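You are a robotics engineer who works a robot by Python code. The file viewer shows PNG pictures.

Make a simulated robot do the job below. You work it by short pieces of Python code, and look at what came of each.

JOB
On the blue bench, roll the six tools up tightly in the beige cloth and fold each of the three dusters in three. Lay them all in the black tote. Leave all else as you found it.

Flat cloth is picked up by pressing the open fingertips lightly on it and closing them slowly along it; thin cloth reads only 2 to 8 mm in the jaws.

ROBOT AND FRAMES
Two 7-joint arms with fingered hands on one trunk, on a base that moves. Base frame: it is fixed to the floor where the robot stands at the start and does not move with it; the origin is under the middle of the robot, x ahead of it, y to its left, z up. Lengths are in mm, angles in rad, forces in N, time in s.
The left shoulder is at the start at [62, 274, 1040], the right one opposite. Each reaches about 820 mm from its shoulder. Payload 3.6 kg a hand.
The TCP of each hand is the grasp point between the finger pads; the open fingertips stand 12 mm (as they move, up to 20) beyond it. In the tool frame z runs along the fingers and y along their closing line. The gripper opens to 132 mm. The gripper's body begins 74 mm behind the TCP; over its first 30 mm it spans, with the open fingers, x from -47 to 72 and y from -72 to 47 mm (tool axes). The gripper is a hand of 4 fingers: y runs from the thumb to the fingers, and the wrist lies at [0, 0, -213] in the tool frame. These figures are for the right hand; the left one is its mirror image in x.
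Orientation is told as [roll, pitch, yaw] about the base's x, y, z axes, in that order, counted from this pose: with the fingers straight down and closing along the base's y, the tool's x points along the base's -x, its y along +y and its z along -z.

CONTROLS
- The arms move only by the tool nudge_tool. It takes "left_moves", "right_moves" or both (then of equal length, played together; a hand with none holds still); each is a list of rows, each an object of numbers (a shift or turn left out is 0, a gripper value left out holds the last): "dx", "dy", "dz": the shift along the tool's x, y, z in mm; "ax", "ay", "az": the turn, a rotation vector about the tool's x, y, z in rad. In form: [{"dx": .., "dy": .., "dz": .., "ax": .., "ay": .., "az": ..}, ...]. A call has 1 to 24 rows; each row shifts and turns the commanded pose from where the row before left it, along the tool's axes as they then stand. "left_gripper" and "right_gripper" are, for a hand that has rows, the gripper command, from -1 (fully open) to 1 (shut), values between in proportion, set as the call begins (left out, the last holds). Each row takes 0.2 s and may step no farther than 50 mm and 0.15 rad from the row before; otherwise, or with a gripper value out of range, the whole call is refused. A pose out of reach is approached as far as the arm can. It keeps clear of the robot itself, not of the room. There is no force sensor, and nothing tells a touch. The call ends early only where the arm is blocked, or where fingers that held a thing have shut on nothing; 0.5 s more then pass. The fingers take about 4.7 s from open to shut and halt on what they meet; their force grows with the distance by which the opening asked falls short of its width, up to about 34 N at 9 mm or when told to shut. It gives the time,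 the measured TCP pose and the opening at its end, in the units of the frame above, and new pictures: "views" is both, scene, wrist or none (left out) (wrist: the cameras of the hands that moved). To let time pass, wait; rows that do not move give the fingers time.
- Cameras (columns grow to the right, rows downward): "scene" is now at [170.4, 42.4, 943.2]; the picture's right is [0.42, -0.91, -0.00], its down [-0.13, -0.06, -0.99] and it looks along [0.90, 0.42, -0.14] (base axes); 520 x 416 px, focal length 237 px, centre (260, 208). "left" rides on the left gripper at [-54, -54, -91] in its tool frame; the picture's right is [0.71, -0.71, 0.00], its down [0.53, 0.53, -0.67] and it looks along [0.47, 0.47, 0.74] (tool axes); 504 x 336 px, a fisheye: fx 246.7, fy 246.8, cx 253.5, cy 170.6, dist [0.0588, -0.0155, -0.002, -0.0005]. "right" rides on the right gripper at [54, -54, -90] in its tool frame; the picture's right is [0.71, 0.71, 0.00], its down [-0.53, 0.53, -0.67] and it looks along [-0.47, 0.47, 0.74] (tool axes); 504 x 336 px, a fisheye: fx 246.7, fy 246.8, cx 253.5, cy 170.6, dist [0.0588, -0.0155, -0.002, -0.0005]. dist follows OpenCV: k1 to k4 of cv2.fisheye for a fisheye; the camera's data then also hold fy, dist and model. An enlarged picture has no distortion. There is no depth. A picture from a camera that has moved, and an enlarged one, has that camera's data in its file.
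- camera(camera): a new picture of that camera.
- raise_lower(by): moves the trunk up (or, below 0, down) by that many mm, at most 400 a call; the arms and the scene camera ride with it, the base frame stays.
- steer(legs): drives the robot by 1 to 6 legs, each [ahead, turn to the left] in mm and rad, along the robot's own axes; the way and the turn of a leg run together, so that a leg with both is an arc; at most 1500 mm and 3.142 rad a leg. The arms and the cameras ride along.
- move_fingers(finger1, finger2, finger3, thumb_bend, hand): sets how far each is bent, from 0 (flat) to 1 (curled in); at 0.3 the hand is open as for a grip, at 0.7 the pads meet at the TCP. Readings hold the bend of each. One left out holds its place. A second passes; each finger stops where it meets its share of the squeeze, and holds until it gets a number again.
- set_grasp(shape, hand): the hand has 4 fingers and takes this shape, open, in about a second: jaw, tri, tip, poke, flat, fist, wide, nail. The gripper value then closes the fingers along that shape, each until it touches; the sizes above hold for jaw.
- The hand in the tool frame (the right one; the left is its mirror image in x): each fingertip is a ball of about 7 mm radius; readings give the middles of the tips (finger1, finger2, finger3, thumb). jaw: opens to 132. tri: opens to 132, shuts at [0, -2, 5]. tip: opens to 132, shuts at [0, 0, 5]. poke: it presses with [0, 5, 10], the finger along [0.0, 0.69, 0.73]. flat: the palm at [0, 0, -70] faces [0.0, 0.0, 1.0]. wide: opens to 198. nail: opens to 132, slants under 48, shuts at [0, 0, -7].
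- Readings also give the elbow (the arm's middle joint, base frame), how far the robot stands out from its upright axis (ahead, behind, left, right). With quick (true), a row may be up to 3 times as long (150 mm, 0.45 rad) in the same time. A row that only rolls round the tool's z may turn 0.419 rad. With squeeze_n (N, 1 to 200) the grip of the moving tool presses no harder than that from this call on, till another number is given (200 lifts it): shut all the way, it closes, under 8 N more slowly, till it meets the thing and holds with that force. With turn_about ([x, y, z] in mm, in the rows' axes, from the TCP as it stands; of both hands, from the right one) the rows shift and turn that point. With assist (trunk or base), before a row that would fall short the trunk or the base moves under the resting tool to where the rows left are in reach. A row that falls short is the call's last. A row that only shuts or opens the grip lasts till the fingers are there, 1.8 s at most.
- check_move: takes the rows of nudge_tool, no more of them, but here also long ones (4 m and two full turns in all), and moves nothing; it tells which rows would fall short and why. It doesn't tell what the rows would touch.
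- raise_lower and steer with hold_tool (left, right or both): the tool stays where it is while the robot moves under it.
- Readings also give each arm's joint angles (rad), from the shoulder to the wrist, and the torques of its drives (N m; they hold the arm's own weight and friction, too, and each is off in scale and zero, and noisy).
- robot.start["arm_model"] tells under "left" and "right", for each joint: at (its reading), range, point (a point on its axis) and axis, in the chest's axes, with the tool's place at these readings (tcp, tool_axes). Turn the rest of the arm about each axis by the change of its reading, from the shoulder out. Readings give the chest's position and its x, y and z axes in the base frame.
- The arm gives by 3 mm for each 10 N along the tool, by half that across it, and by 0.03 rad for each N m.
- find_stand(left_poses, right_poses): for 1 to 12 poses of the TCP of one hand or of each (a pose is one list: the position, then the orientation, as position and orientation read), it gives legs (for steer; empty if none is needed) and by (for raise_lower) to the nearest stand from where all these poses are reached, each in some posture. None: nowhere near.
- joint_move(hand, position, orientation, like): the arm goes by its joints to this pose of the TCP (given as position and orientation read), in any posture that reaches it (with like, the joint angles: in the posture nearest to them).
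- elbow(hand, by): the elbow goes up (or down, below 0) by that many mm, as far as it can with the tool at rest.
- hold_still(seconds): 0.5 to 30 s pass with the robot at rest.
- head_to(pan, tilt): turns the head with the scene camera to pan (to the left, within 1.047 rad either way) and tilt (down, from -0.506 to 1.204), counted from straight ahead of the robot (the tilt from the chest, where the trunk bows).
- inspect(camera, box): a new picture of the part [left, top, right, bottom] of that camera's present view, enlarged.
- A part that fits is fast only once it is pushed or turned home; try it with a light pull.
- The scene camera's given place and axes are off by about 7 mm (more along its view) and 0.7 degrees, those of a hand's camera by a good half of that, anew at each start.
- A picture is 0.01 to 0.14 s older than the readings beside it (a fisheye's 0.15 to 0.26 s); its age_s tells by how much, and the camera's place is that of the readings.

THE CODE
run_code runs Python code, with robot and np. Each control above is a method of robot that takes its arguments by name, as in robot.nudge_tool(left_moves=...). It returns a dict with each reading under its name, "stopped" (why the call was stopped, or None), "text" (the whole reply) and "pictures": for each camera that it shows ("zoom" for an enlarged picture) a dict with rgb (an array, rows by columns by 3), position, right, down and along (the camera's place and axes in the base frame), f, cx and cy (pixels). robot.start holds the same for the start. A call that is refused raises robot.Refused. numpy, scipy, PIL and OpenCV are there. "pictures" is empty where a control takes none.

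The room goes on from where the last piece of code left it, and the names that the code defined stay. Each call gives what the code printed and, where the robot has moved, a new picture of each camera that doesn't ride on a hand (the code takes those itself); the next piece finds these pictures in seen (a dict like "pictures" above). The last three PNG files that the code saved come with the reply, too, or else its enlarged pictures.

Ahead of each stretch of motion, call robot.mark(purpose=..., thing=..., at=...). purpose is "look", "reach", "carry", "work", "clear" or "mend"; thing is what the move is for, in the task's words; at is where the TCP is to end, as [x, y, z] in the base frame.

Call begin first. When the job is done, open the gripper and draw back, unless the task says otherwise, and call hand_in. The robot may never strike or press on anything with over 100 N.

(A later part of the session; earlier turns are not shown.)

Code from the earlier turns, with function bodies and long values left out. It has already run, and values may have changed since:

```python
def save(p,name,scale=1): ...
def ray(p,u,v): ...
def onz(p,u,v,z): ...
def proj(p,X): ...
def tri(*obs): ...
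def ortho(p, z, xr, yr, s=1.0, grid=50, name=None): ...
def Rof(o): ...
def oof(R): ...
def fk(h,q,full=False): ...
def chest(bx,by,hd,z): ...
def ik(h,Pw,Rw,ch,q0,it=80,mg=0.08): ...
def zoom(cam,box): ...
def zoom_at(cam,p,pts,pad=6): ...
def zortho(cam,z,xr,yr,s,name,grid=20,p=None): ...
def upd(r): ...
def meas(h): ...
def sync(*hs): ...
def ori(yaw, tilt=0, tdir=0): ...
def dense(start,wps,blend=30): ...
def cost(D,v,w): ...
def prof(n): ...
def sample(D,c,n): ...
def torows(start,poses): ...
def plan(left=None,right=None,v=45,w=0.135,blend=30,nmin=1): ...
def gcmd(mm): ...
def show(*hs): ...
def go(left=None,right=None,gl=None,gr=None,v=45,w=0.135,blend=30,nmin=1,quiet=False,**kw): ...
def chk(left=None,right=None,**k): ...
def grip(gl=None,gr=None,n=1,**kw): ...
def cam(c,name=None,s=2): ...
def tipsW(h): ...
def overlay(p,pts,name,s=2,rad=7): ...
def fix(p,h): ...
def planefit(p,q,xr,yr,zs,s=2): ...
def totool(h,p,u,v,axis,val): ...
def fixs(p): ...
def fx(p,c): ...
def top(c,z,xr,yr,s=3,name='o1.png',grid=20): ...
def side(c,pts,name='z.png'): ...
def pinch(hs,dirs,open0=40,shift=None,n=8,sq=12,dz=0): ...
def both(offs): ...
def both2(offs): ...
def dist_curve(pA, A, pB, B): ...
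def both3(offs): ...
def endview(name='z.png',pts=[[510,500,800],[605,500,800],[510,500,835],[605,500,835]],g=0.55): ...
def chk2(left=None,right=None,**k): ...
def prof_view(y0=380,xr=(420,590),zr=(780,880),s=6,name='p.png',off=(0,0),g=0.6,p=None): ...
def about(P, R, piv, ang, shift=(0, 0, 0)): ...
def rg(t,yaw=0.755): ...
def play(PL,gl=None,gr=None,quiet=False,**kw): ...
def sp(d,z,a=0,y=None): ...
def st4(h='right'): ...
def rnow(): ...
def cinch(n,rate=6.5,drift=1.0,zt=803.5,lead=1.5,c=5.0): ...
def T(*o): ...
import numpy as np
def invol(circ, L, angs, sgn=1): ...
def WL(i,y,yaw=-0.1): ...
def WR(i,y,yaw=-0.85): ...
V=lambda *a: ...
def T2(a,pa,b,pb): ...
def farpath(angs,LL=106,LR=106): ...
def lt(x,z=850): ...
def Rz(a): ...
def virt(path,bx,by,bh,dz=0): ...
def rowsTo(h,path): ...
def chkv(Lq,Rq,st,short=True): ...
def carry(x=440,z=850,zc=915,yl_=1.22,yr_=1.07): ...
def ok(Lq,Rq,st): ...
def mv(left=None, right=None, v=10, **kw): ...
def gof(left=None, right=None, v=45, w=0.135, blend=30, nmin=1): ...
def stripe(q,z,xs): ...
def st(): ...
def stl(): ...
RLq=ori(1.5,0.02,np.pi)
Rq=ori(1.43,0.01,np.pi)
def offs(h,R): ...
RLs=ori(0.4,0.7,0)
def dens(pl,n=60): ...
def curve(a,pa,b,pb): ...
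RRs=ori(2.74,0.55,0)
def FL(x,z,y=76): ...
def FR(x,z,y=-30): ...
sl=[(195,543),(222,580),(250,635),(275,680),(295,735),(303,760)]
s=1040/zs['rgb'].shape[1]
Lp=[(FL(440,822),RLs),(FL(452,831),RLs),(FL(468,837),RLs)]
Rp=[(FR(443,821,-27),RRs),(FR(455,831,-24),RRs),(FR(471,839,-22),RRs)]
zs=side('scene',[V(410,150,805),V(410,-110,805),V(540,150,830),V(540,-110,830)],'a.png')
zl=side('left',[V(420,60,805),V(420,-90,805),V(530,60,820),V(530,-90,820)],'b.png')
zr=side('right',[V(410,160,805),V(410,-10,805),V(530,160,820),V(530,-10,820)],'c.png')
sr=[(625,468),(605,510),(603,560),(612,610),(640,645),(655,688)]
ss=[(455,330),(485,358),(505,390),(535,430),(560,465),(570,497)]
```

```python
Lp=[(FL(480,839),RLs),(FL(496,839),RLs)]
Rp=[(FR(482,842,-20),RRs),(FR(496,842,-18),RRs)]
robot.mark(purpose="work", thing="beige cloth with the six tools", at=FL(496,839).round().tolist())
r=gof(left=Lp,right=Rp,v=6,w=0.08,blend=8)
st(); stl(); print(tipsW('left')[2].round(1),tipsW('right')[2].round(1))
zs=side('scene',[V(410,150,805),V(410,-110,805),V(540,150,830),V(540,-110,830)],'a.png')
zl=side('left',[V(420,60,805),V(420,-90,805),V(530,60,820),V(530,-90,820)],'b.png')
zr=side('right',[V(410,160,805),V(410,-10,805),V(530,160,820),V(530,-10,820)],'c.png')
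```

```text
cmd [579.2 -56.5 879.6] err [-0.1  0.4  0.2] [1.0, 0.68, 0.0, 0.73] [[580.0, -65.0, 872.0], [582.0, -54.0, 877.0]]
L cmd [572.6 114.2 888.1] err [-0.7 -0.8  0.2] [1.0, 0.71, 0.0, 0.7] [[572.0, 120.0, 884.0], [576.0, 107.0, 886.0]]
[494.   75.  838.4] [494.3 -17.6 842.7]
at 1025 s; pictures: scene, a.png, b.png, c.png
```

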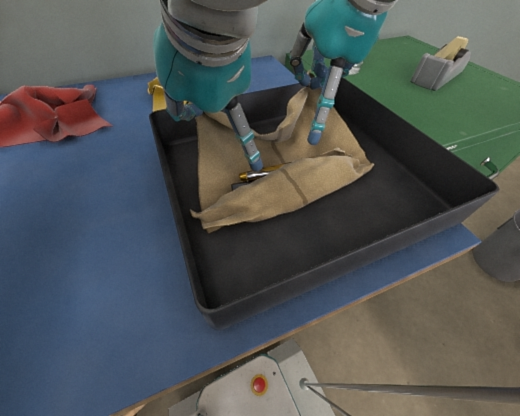

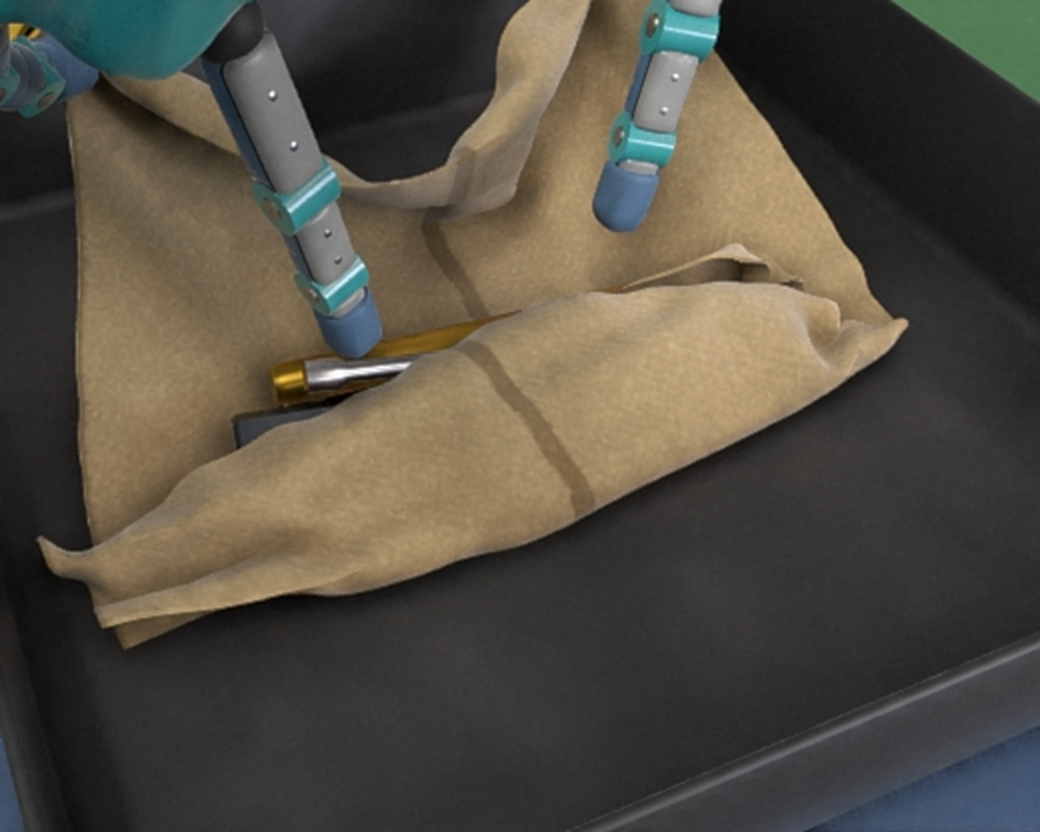

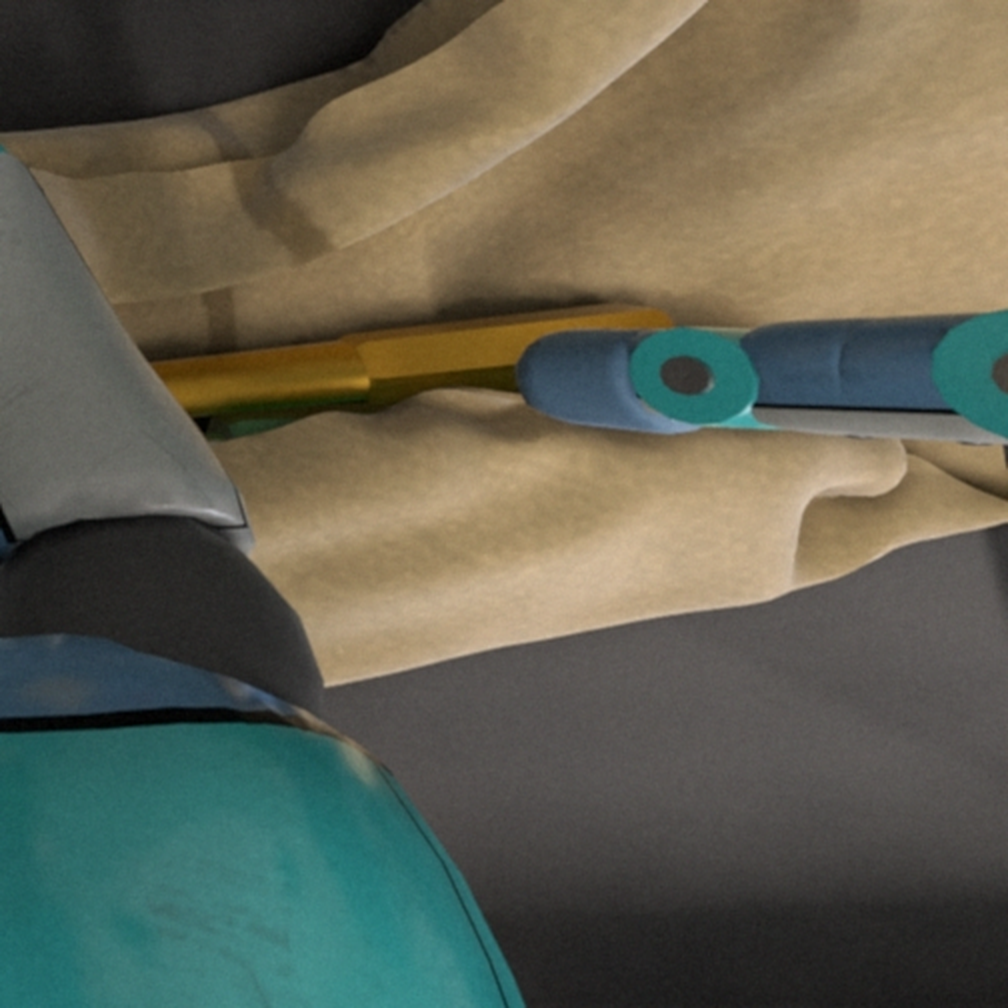

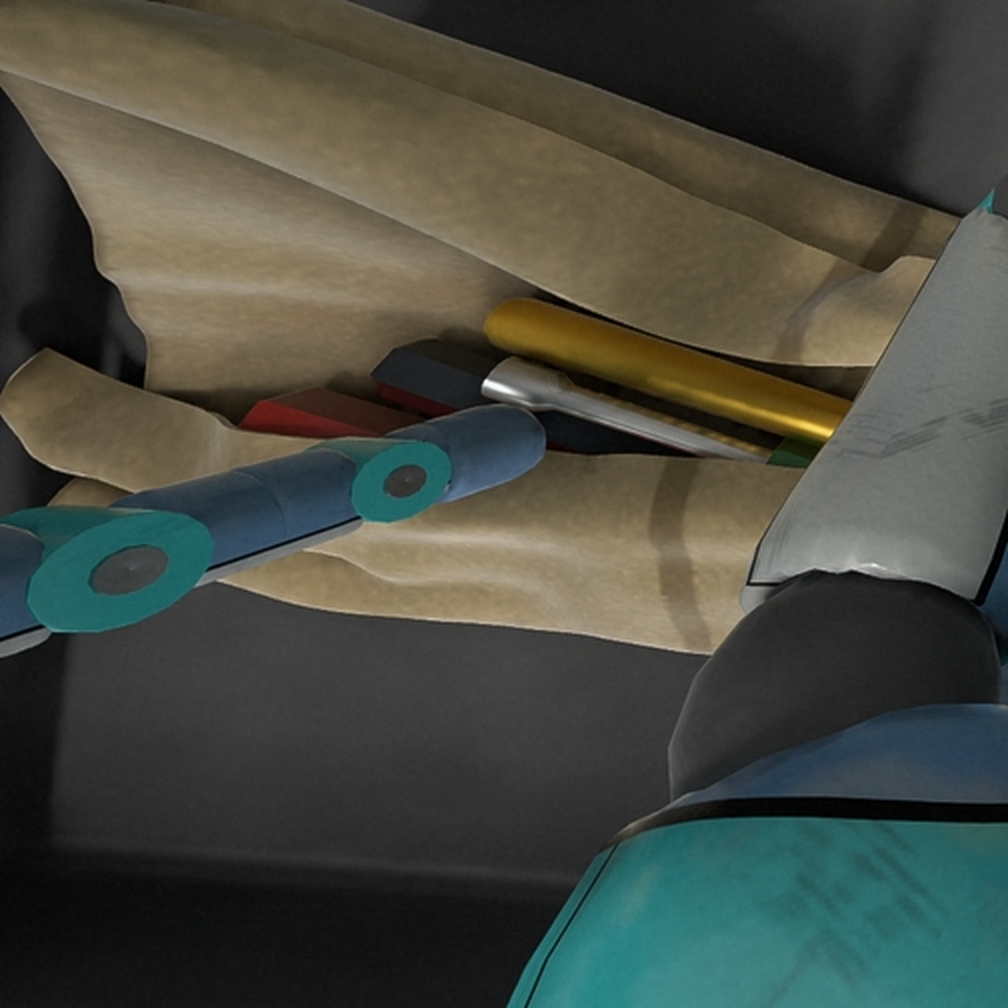

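```python
Lp=[(V(550,126,912),ori(0.95,0.35,0)),(V(512,134,931),RLq)]
Rp=[(V(552,-75,907),ori(2.1,0.28,0)),(V(508,-85,929),Rq)]
c=chk2(left=Lp,right=Rp); print(c)
if c.startswith('every'):
    robot.mark(purpose="work", thing="beige cloth with the six tools", at=[512,134,931])
    r=gof(left=Lp,right=Rp,v=20,w=0.12,blend=15)
    st(); stl()
    zs=side('scene',[V(420,150,805),V(420,-110,805),V(530,150,860),V(530,-110,860)],'a.png')
    zl=side('left',[V(430,160,805),V(430,60,805),V(540,160,820),V(540,60,820)],'b.png')
    zr=side('right',[V(430,-110,805),V(430,-10,805),V(540,-110,820),V(540,-10,820)],'c.png')
```

```text
every row is in reach
cmd [508. -85. 929.] err [-0.6 -0.5 -0.1] [1.0, 0.68, 0.0, 0.73] [[497.0, -85.0, 922.0], [510.0, -86.0, 925.0]]
L cmd [512. 134. 931.] err [-0.5 -0.7 -0.2] [1.0, 0.71, 0.0, 0.7] [[505.0, 134.0, 928.0], [518.0, 132.0, 926.0]]
at 1028 s; pictures: scene, a.png, b.png, c.png
```

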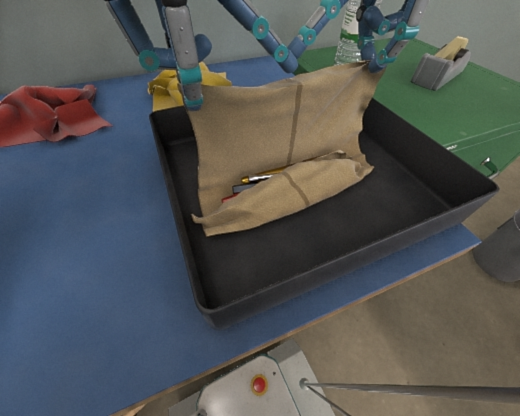

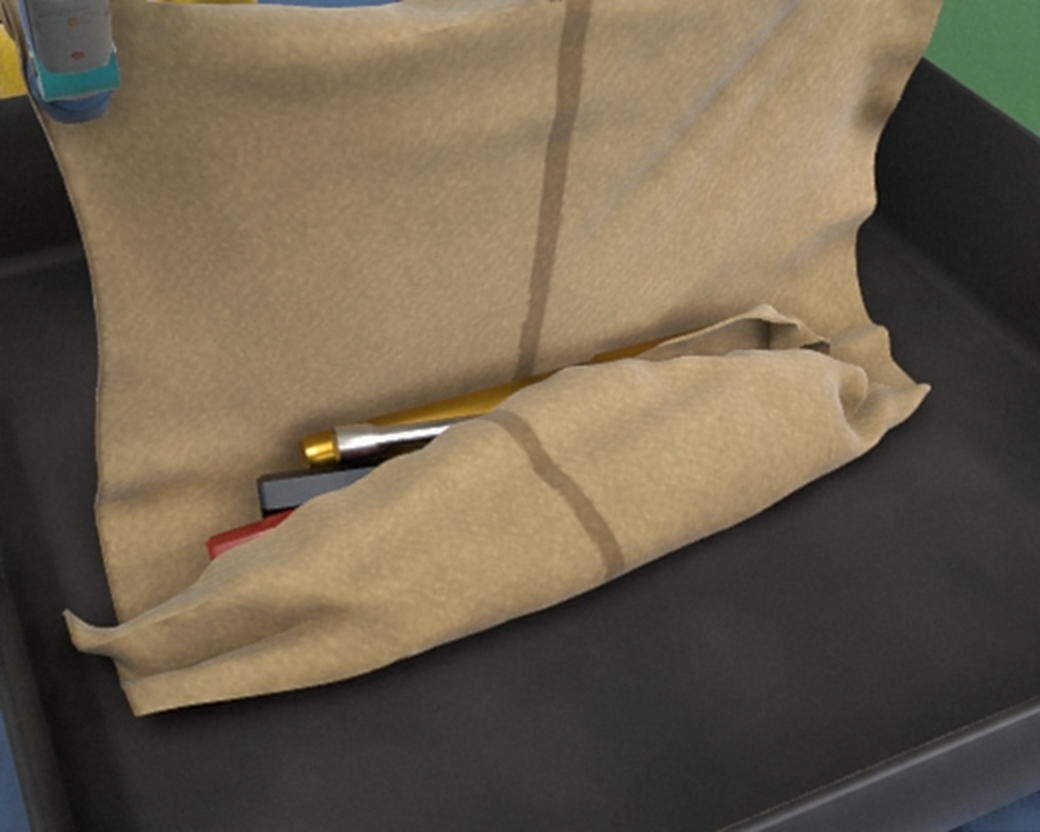

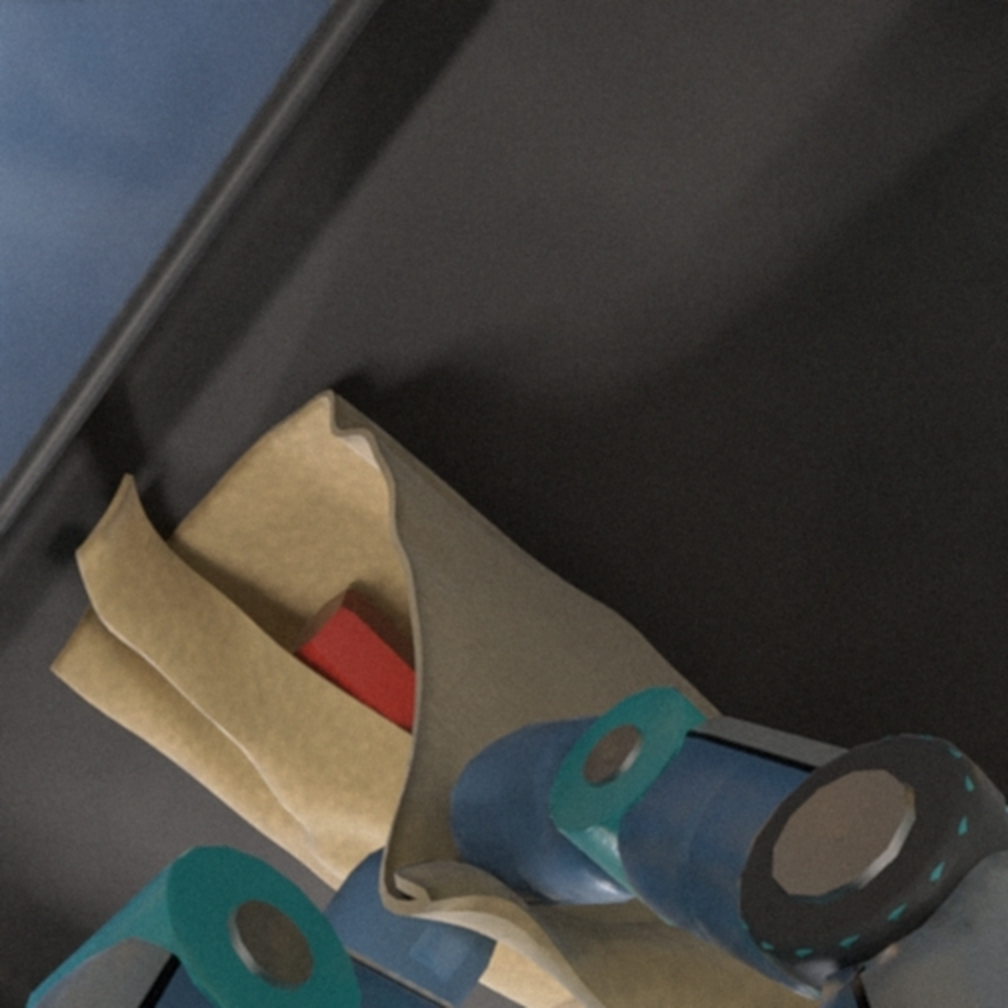

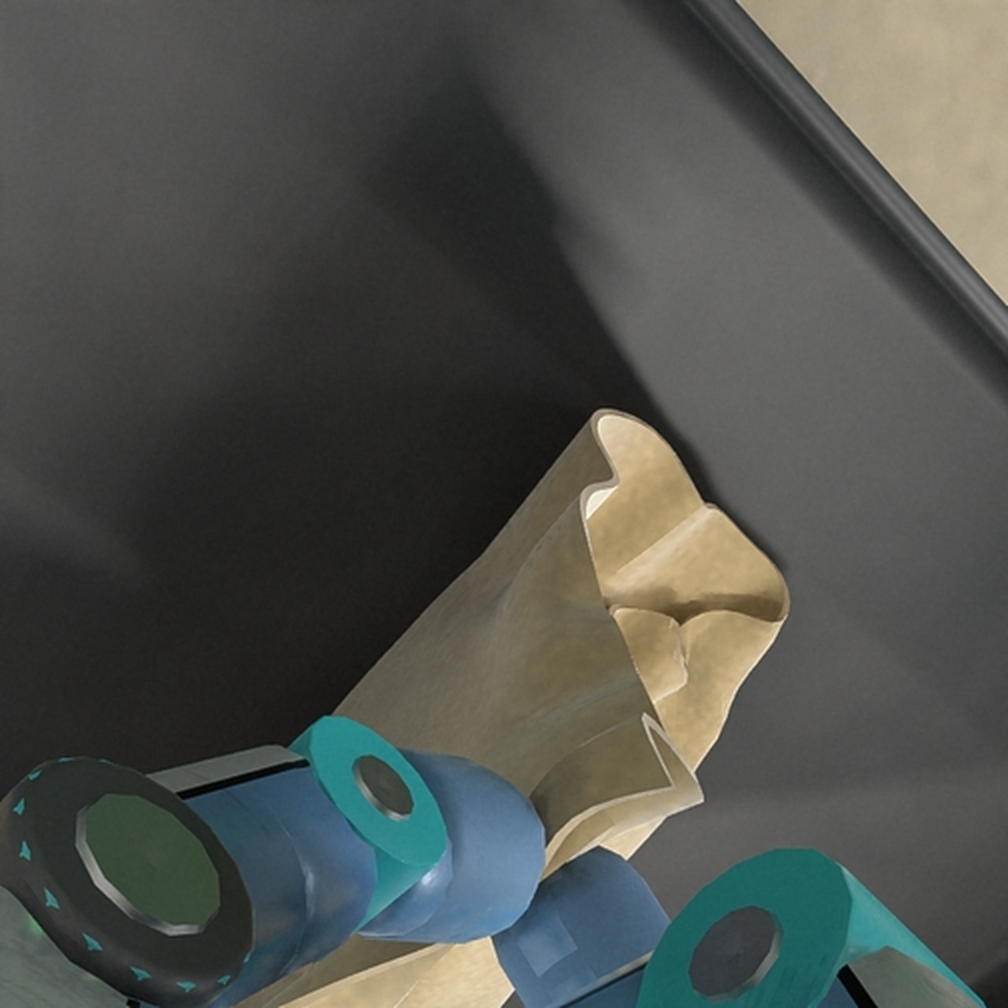

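```python
circL=[(498,812,8),(486,827,9),(462,826,10),(444,815,11)]
circR=[(491,810,8),(481,826,9),(463,825,10),(448,813,10)]
angs=np.radians([90,110,130,150,170,185,200,215])
IL=invol(circL,12.6+(931-4-812)+1,angs,sgn=-1); IR=invol(circR,12.6+(929-5-810)+1,angs,sgn=-1)
print(np.c_[np.degrees(angs),IL,IR].round(0))
top('scene',818,(400,560),(-130,180),3,'a.png')
```

```text
[[ 90. 506. 928. 116. 499. 925. 115.]
 [110. 467. 921. 113. 460. 918. 112.]
 [130. 434. 903.  91. 430. 901.  90.]
 [150. 414. 879.  88. 410. 877.  87.]
 [170. 404. 851.  85. 400. 849.  84.]
 [185. 403. 831.  58. 399. 829.  64.]
 [200. 406. 816.  56. 402. 814.  61.]
 [215. 411. 806.  32. 409. 800.  58.]]
at 1028 s; pictures: a.png
```

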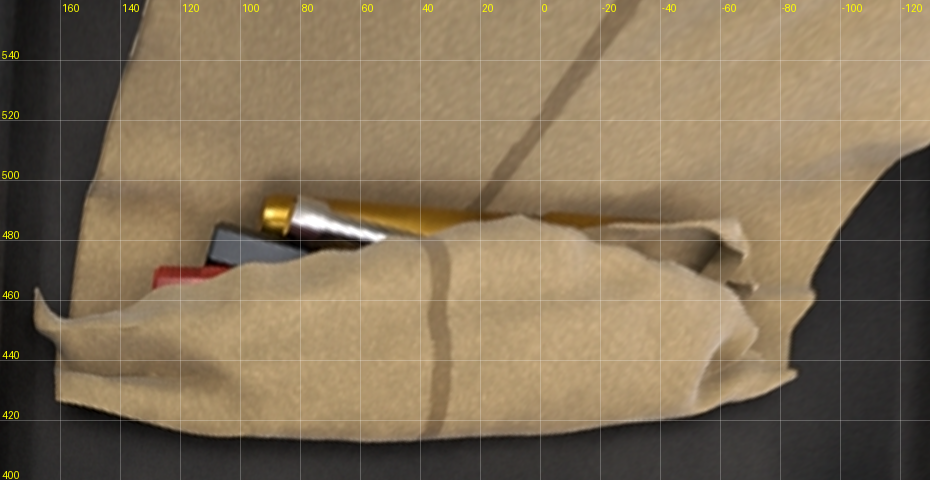

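```python
import os,glob,time
print(os.getcwd())
for f in sorted(glob.glob('*.png'),key=os.path.getmtime): print(f,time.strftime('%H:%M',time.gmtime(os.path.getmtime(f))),end='; ')
print()
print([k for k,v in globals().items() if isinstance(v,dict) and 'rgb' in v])
print(list(robot.start['pictures'].keys()) if 'pictures' in robot.start else None)
```

```text
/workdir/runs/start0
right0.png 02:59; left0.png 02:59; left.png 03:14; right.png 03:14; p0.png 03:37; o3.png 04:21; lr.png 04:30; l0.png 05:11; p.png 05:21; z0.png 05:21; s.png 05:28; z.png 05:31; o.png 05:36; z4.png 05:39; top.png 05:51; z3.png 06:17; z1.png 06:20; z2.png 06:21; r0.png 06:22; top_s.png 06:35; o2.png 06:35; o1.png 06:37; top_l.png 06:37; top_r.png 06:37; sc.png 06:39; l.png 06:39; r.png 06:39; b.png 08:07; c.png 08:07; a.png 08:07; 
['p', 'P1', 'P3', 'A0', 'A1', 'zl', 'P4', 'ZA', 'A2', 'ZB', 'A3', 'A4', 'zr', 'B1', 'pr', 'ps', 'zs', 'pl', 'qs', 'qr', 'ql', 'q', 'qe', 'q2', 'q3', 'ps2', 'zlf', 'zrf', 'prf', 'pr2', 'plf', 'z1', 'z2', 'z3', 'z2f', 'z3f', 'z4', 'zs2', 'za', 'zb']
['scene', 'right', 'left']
at 1028 s; pictures: none, as the robot has not moved
```

```python
from PIL import Image, ImageDraw
def sheet(items,name,w=420,cols=4):
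    ims=[]
    for nm,im in items:
        im=im.convert('RGB'); im.thumbnail((w,w)); c=Image.new('RGB',(w,w)); c.paste(im,(0,0)); ImageDraw.Draw(c).text((4,4),nm,fill=(255,255,0)); ims.append(c)
    rows=(len(ims)+cols-1)//cols; o=Image.new('RGB',(w*cols,w*rows))
    for i,c in enumerate(ims): o.paste(c,((i%cols)*w,(i//cols)*w))
    o.save(name)
fs=['p0.png','o3.png','lr.png','p.png','z0.png','s.png','o.png','top.png','z3.png','top_s.png','o2.png','o1.png']
sheet([(f,Image.open(f)) for f in fs],'a.png')
ks=['P1','P3','P4','A0','A1','A2','A3','A4','ZA','ZB','B1','qs']
sheet([(k,Image.fromarray(np.asarray(globals()[k]['rgb']).astype('uint8'))) for k in ks],'b.png')
```

```text
at 1028 s; pictures: a.png, b.png
```

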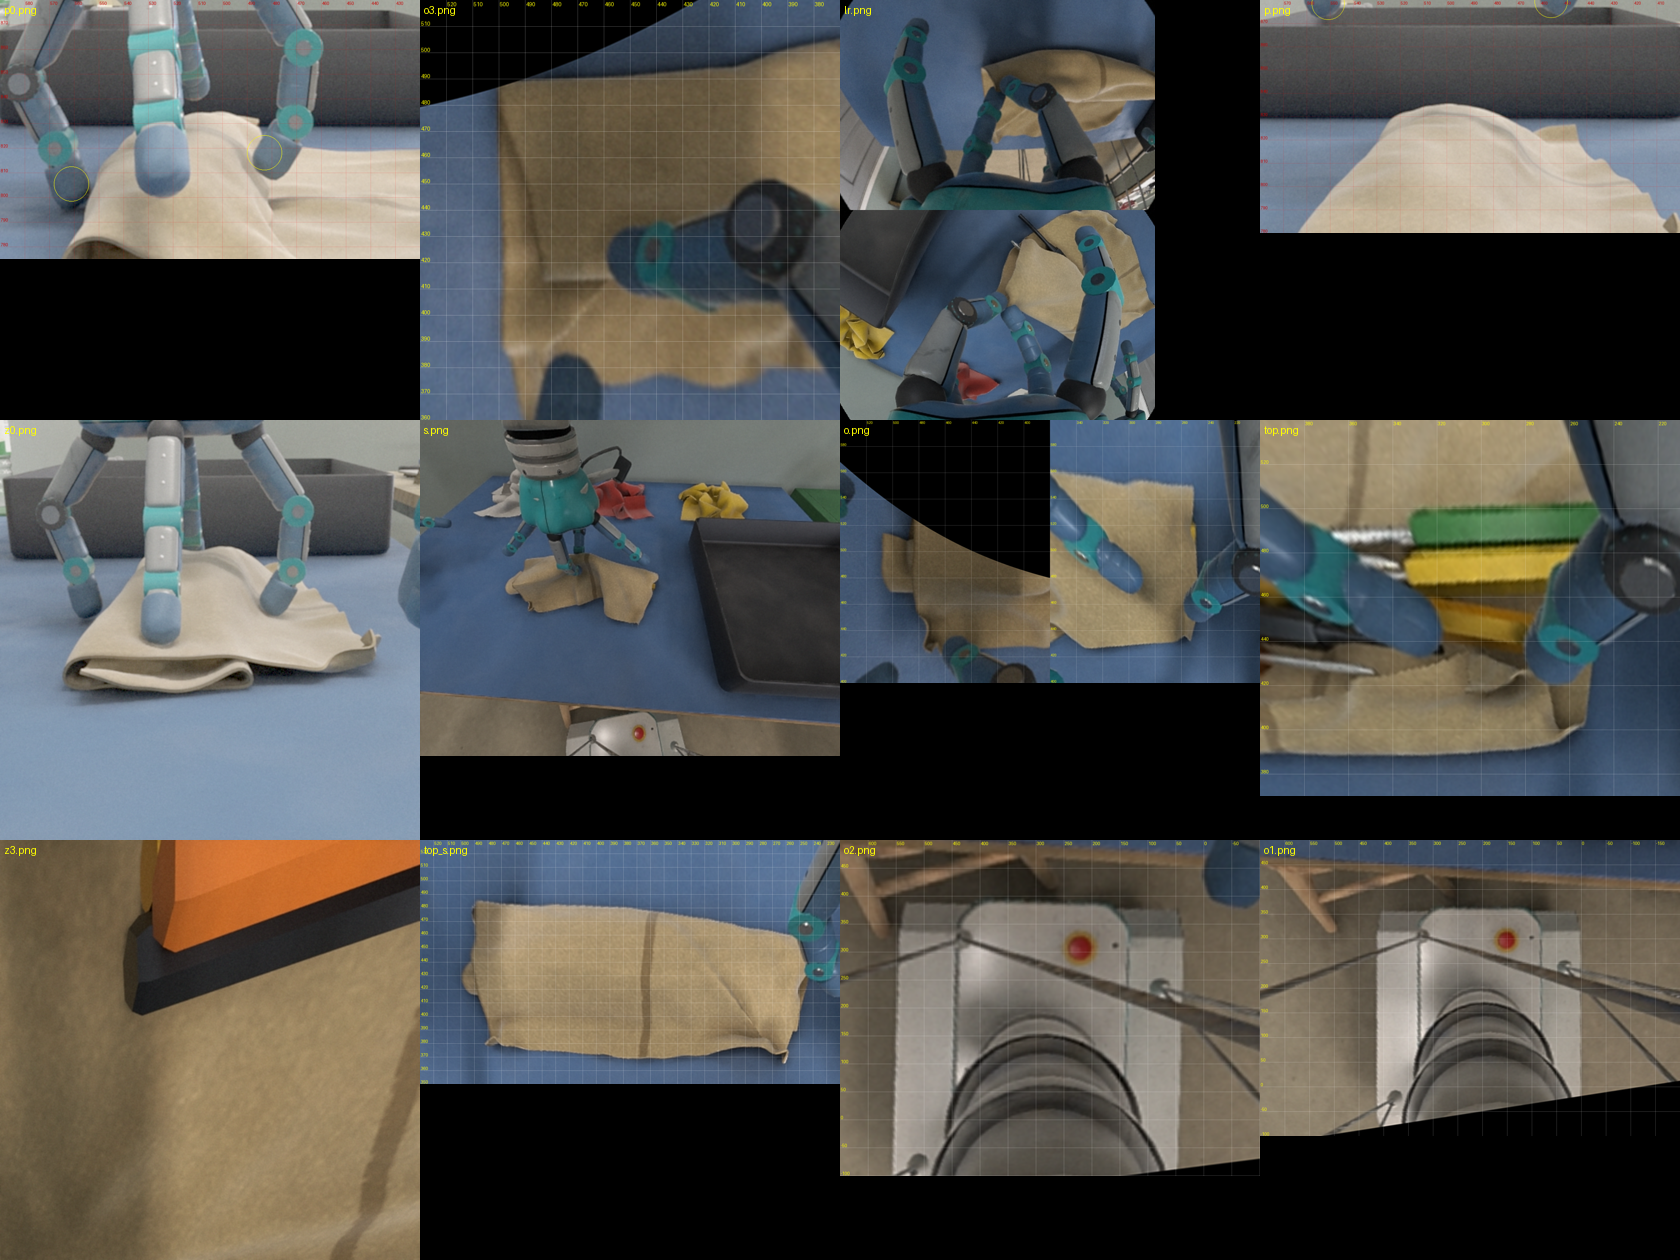

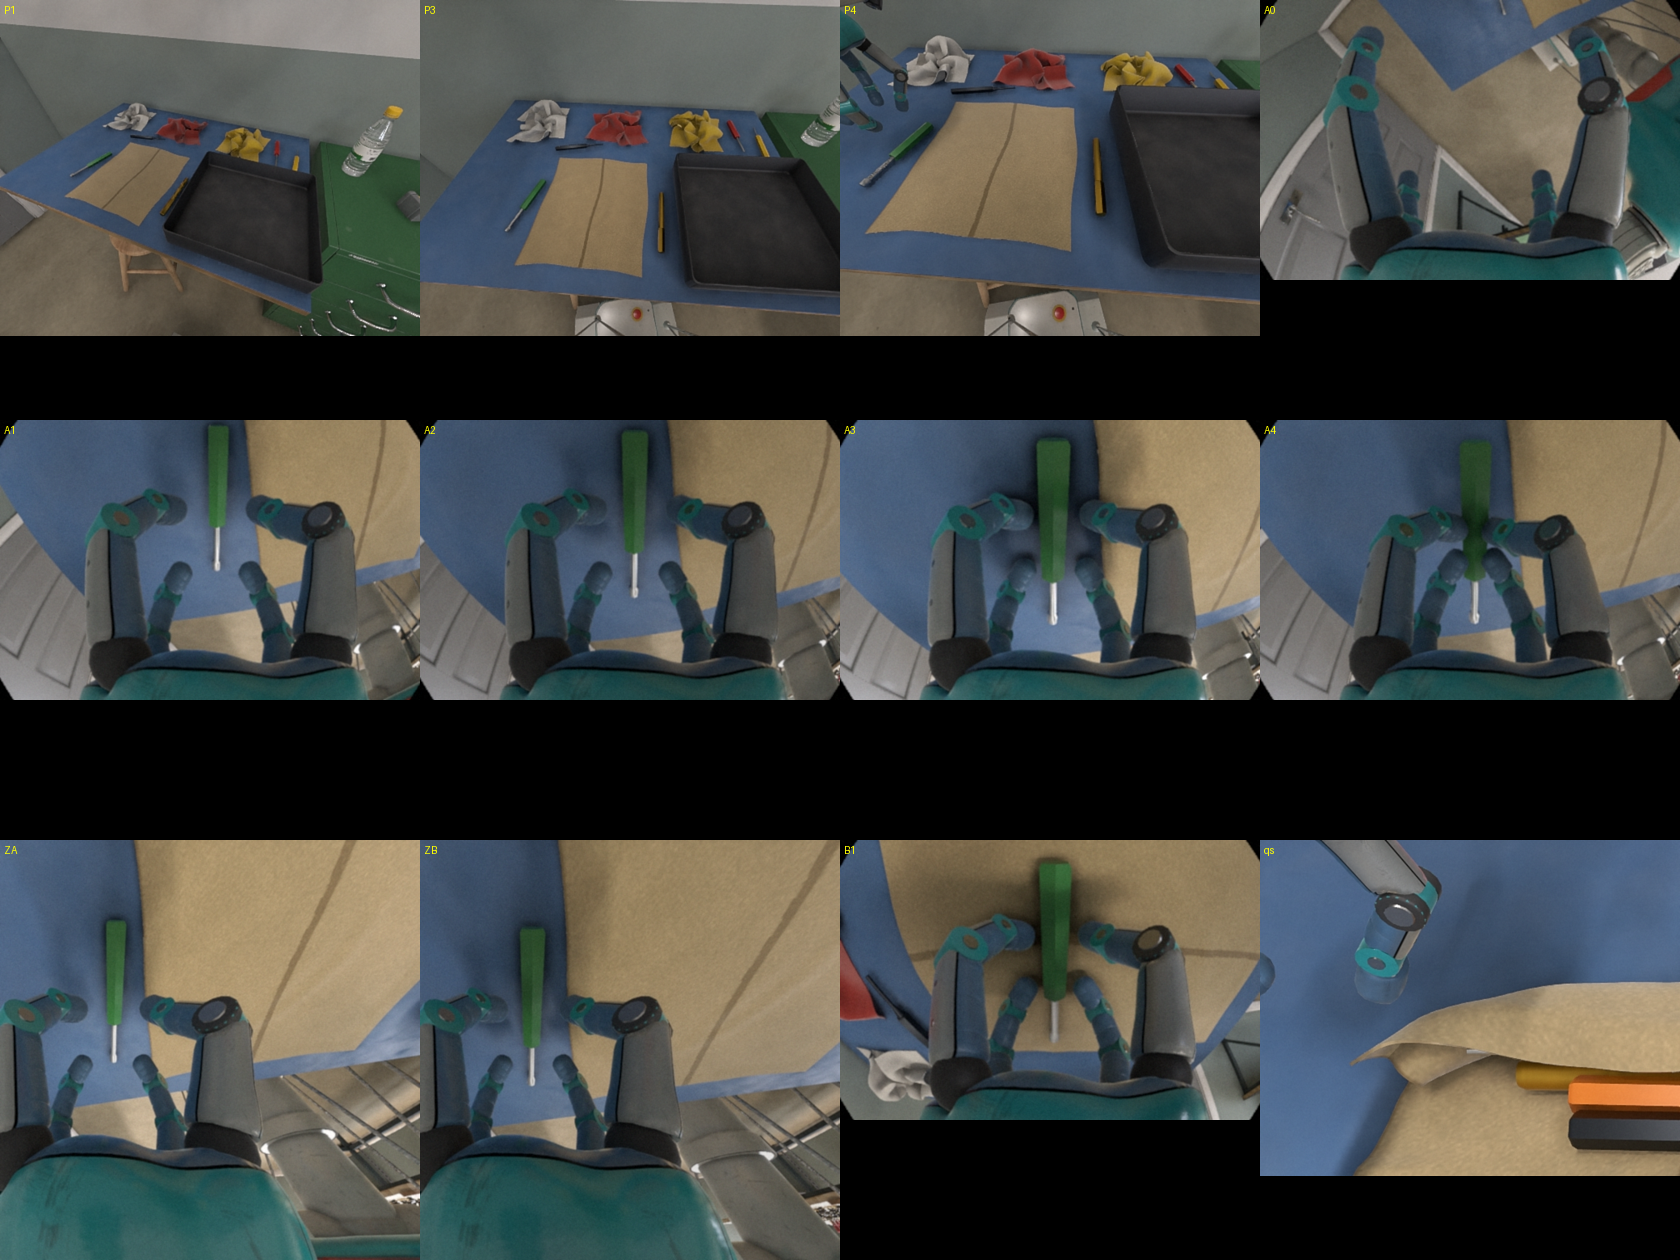

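```python
RLd=ori(1.5,0.35,0); RRd=ori(1.5,0.35,0)
Lp=[(V(560,134,912),ori(1.5,0.1,0)),(V(594,134,893),ori(1.5,0.2,0)),(V(660,134,891),RLd)]
Rp=[(V(556,-85,910),ori(1.46,0.1,0)),(V(590,-85,890),ori(1.48,0.2,0)),(V(652,-85,888),RRd)]
c=chk2(left=Lp,right=Rp); print(c)
if c.startswith('every'):
    robot.mark(purpose="work", thing="beige cloth with the six tools", at=[660,134,891])
    r=gof(left=Lp,right=Rp,v=20,w=0.1,blend=15)
    st(); stl()
    zs=side('scene',[V(470,170,805),V(470,-130,805),V(640,170,860),V(640,-130,860)],'a.png')
    top('scene',815,(440,660),(-150,200),3,'b.png')
    cam('left','c.png')
```

```text
every row is in reach
cmd [652. -85. 888.] err [-0.9  0.4 -0.4] [1.0, 0.67, 0.0, 0.73] [[644.0, -84.0, 878.0], [655.0, -85.0, 885.0]]
L cmd [660. 134. 891.] err [ 0.  -1.4  0.6] [1.0, 0.71, 0.0, 0.7] [[655.0, 133.0, 886.0], [668.0, 132.0, 889.0]]
at 1031 s; pictures: scene, a.png, b.png, c.png
```

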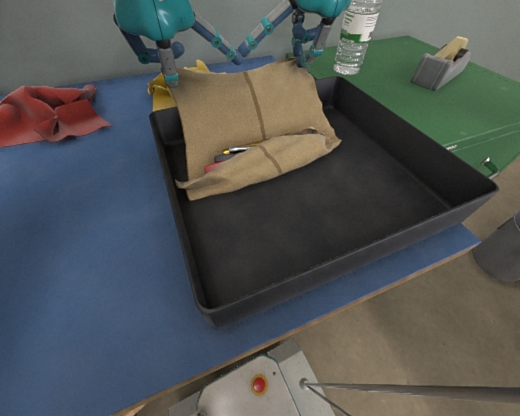

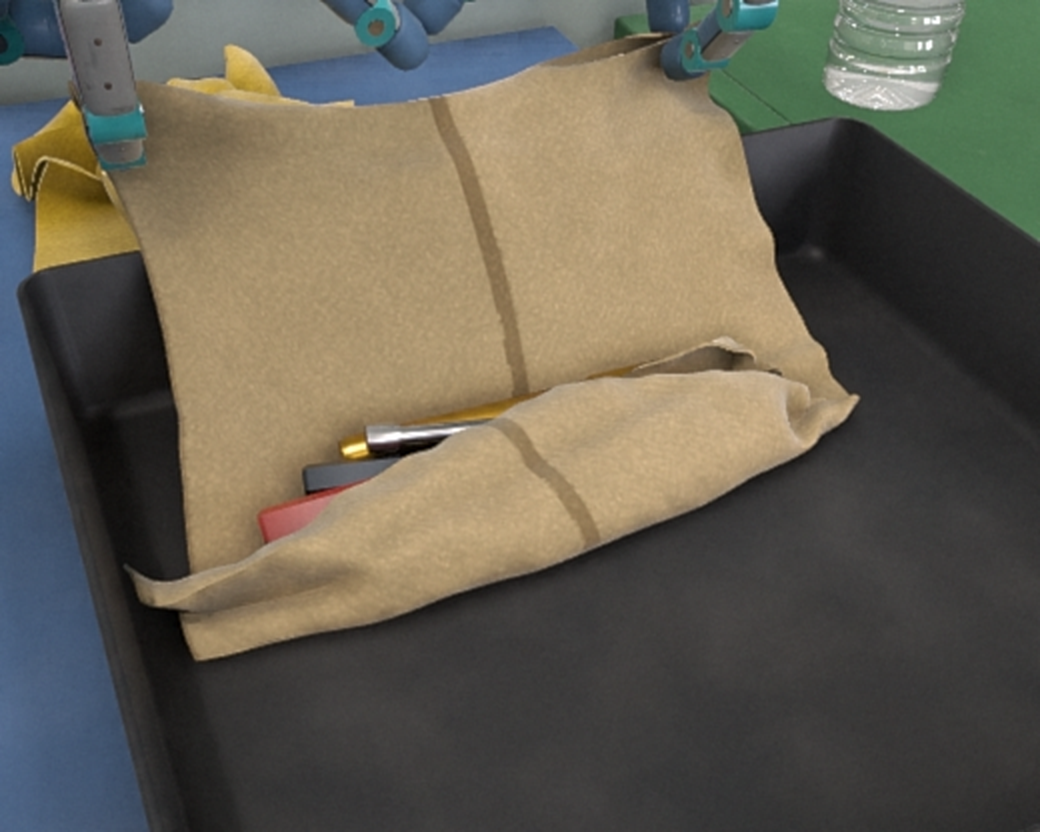

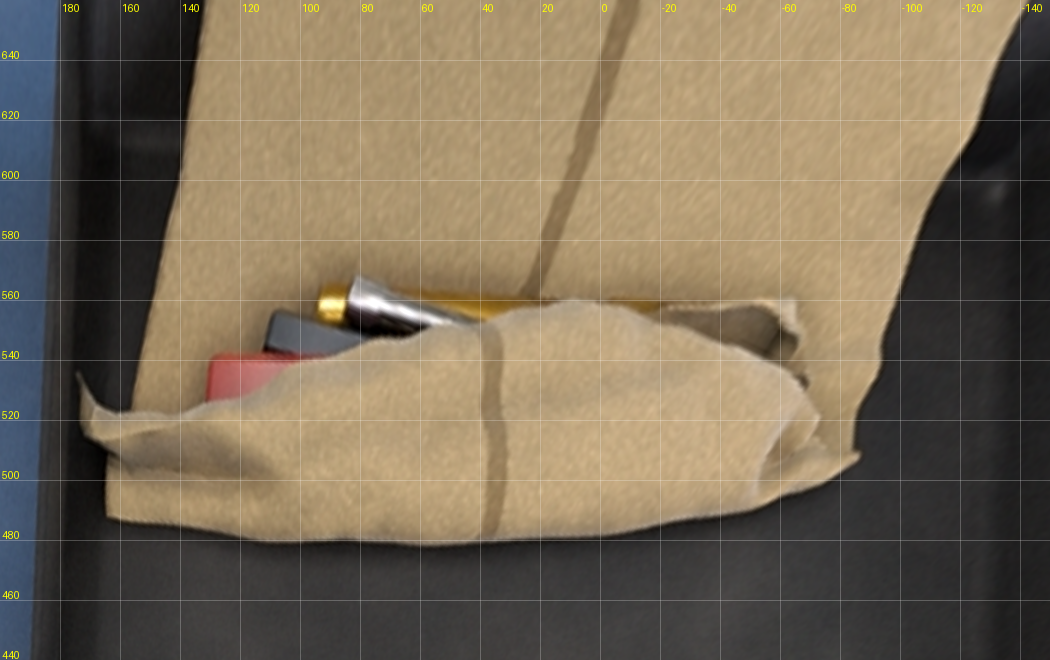

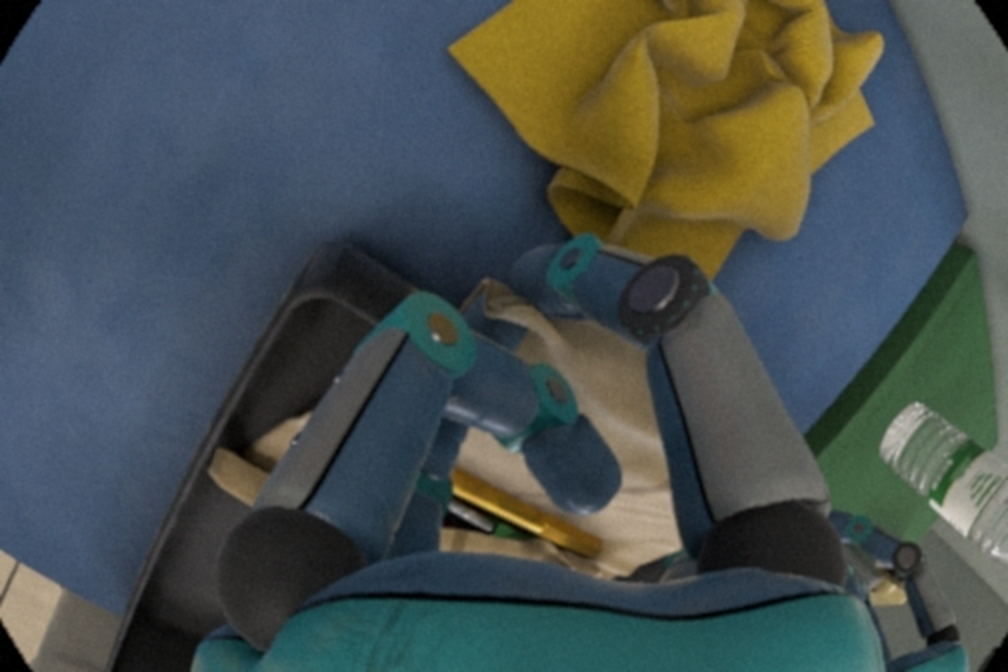

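```python
RLd2=ori(1.5,0.45,0); RRd2=ori(1.55,0.45,0)
Lp=[(V(688,132,884),RLd2)]; Rp=[(V(679,-87,880),RRd2)]
c=chk2(left=Lp,right=Rp); print(c)
if c.startswith('every'):
    robot.mark(purpose="work", thing="beige cloth with the six tools", at=[688,132,884])
    r=gof(left=Lp,right=Rp,v=12,w=0.1,blend=15)
    st(); stl()
    zs=side('scene',[V(490,170,805),V(490,-130,805),V(640,170,860),V(640,-130,860)],'a.png')
    top('scene',808,(460,680),(-150,200),3,'b.png')
    cam('right','c.png')
```

```text
every row is in reach
cmd [679. -87. 880.] err [-0.6 -0.4 -0.6] [1.0, 0.67, 0.0, 0.73] [[672.0, -88.0, 869.0], [682.0, -88.0, 877.0]]
L cmd [688. 132. 884.] err [-1.2 -1.9 -0.2] [1.0, 0.71, 0.0, 0.71] [[682.0, 130.0, 879.0], [695.0, 129.0, 882.0]]
at 1032 s; pictures: scene, a.png, b.png, c.png
```

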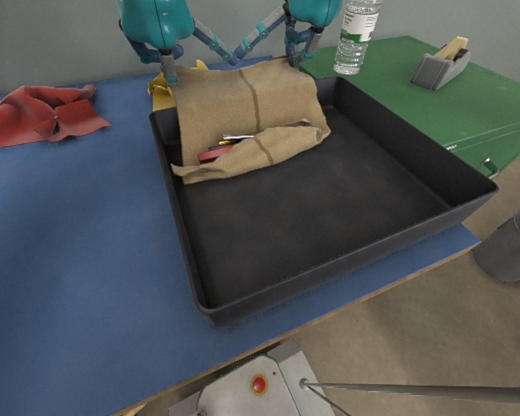

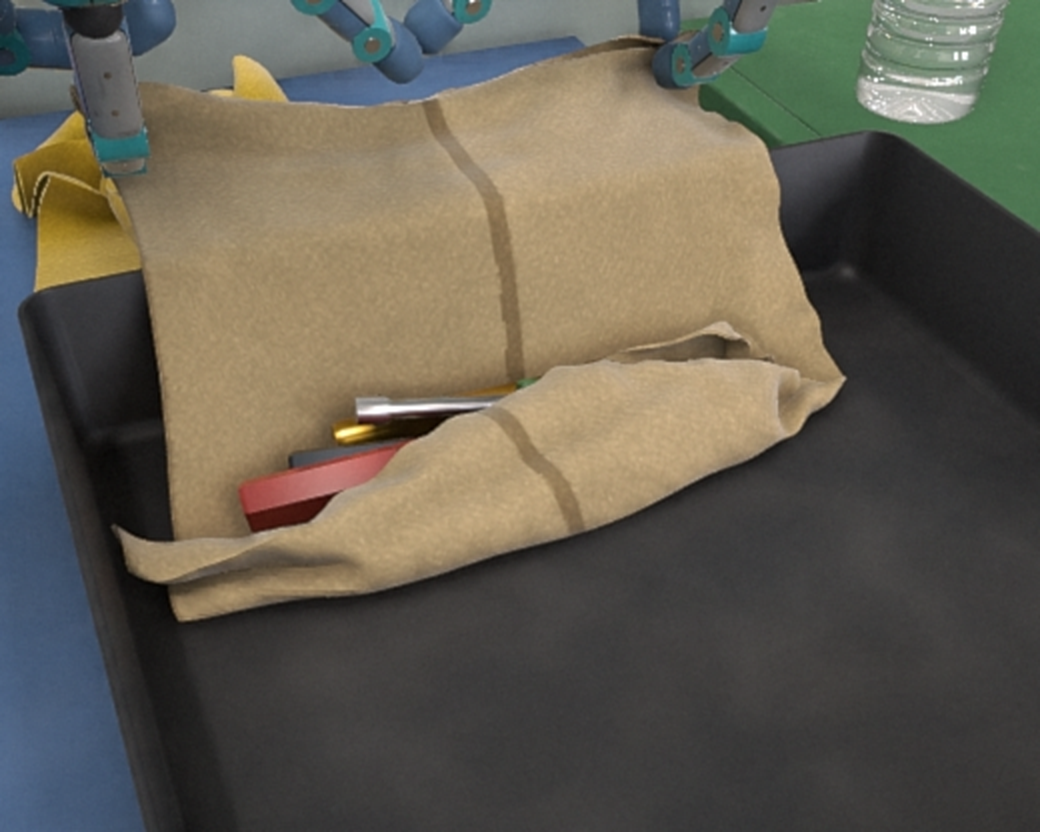

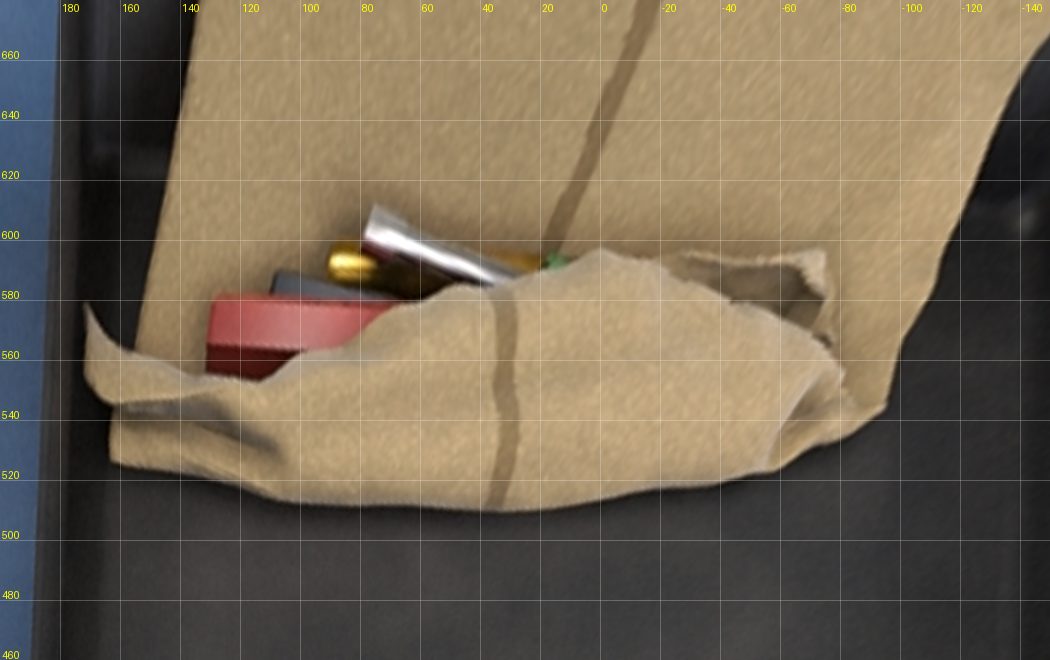

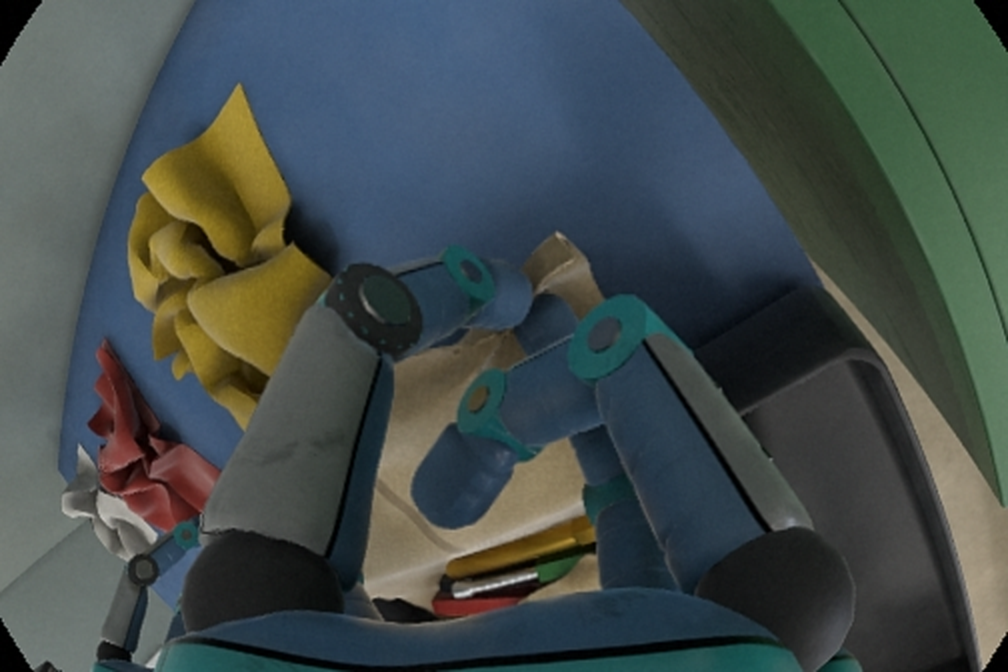

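```python
RLs=ori(0.4,0.9,0); RRs=ori(2.74,0.9,0)
oL=RLs@np.array([98,0,-11.8]); oR=RRs@np.array([-98.4,0,-11.4]); print(oL,oR)
def FL(x,z,y=82): return V(x,y,z)-oL
def FR(x,z,y=-25): return V(x,y,z)-oR
Lp=[(V(650,126,912),ori(0.9,0.7,0)),(V(590,120,916),RLs),(FL(502,838),RLs),(FL(504,816),RLs)]
Rp=[(V(645,-75,908),ori(2.2,0.7,0)),(V(590,-65,914),RRs),(FR(503,837),RRs),(FR(505,814),RRs)]
c=chk2(left=Lp+[(FL(560,816),RLs),(FL(590,850),RLs)],right=Rp+[(FR(555,814),RRs),(FR(585,850),RRs)]); print(c)
if c.startswith('every'):
    robot.mark(purpose="reach", thing="front of the rolled tools", at=FL(504,816).round().tolist())
    r=gof(left=Lp,right=Rp,v=22,w=0.12,blend=15)
    st(); stl(); print(tipsW('left')[2].round(1),tipsW('right')[2].round(1))
    zs=side('scene',[V(490,170,805),V(490,-130,805),V(640,170,860),V(640,-130,860)],'a.png')
    zl=side('left',[V(495,60,805),V(495,-100,805),V(640,60,830),V(640,-100,830)],'b.png')
    zr=side('right',[V(495,170,805),V(495,-10,805),V(640,170,830),V(640,-10,830)],'c.png')
```

```text
[-65.352 -38.163 -63.371] [-65.23   38.463 -63.861]
every row is in reach
cmd [570.2 -63.5 877.9] err [-0.6 -0.2 -0.3] [1.0, 0.68, 0.0, 0.73] [[573.0, -73.0, 871.0], [573.0, -61.0, 876.0]]
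L cmd [569.4 120.2 879.4] err [-0.7 -1.2  0. ] [1.0, 0.71, 0.0, 0.7] [[569.0, 124.0, 876.0], [574.0, 113.0, 878.0]]
[501.9  80.1 816.3] [504.3 -25.2 813.9]
at 1035 s; pictures: scene, a.png, b.png, c.png
```

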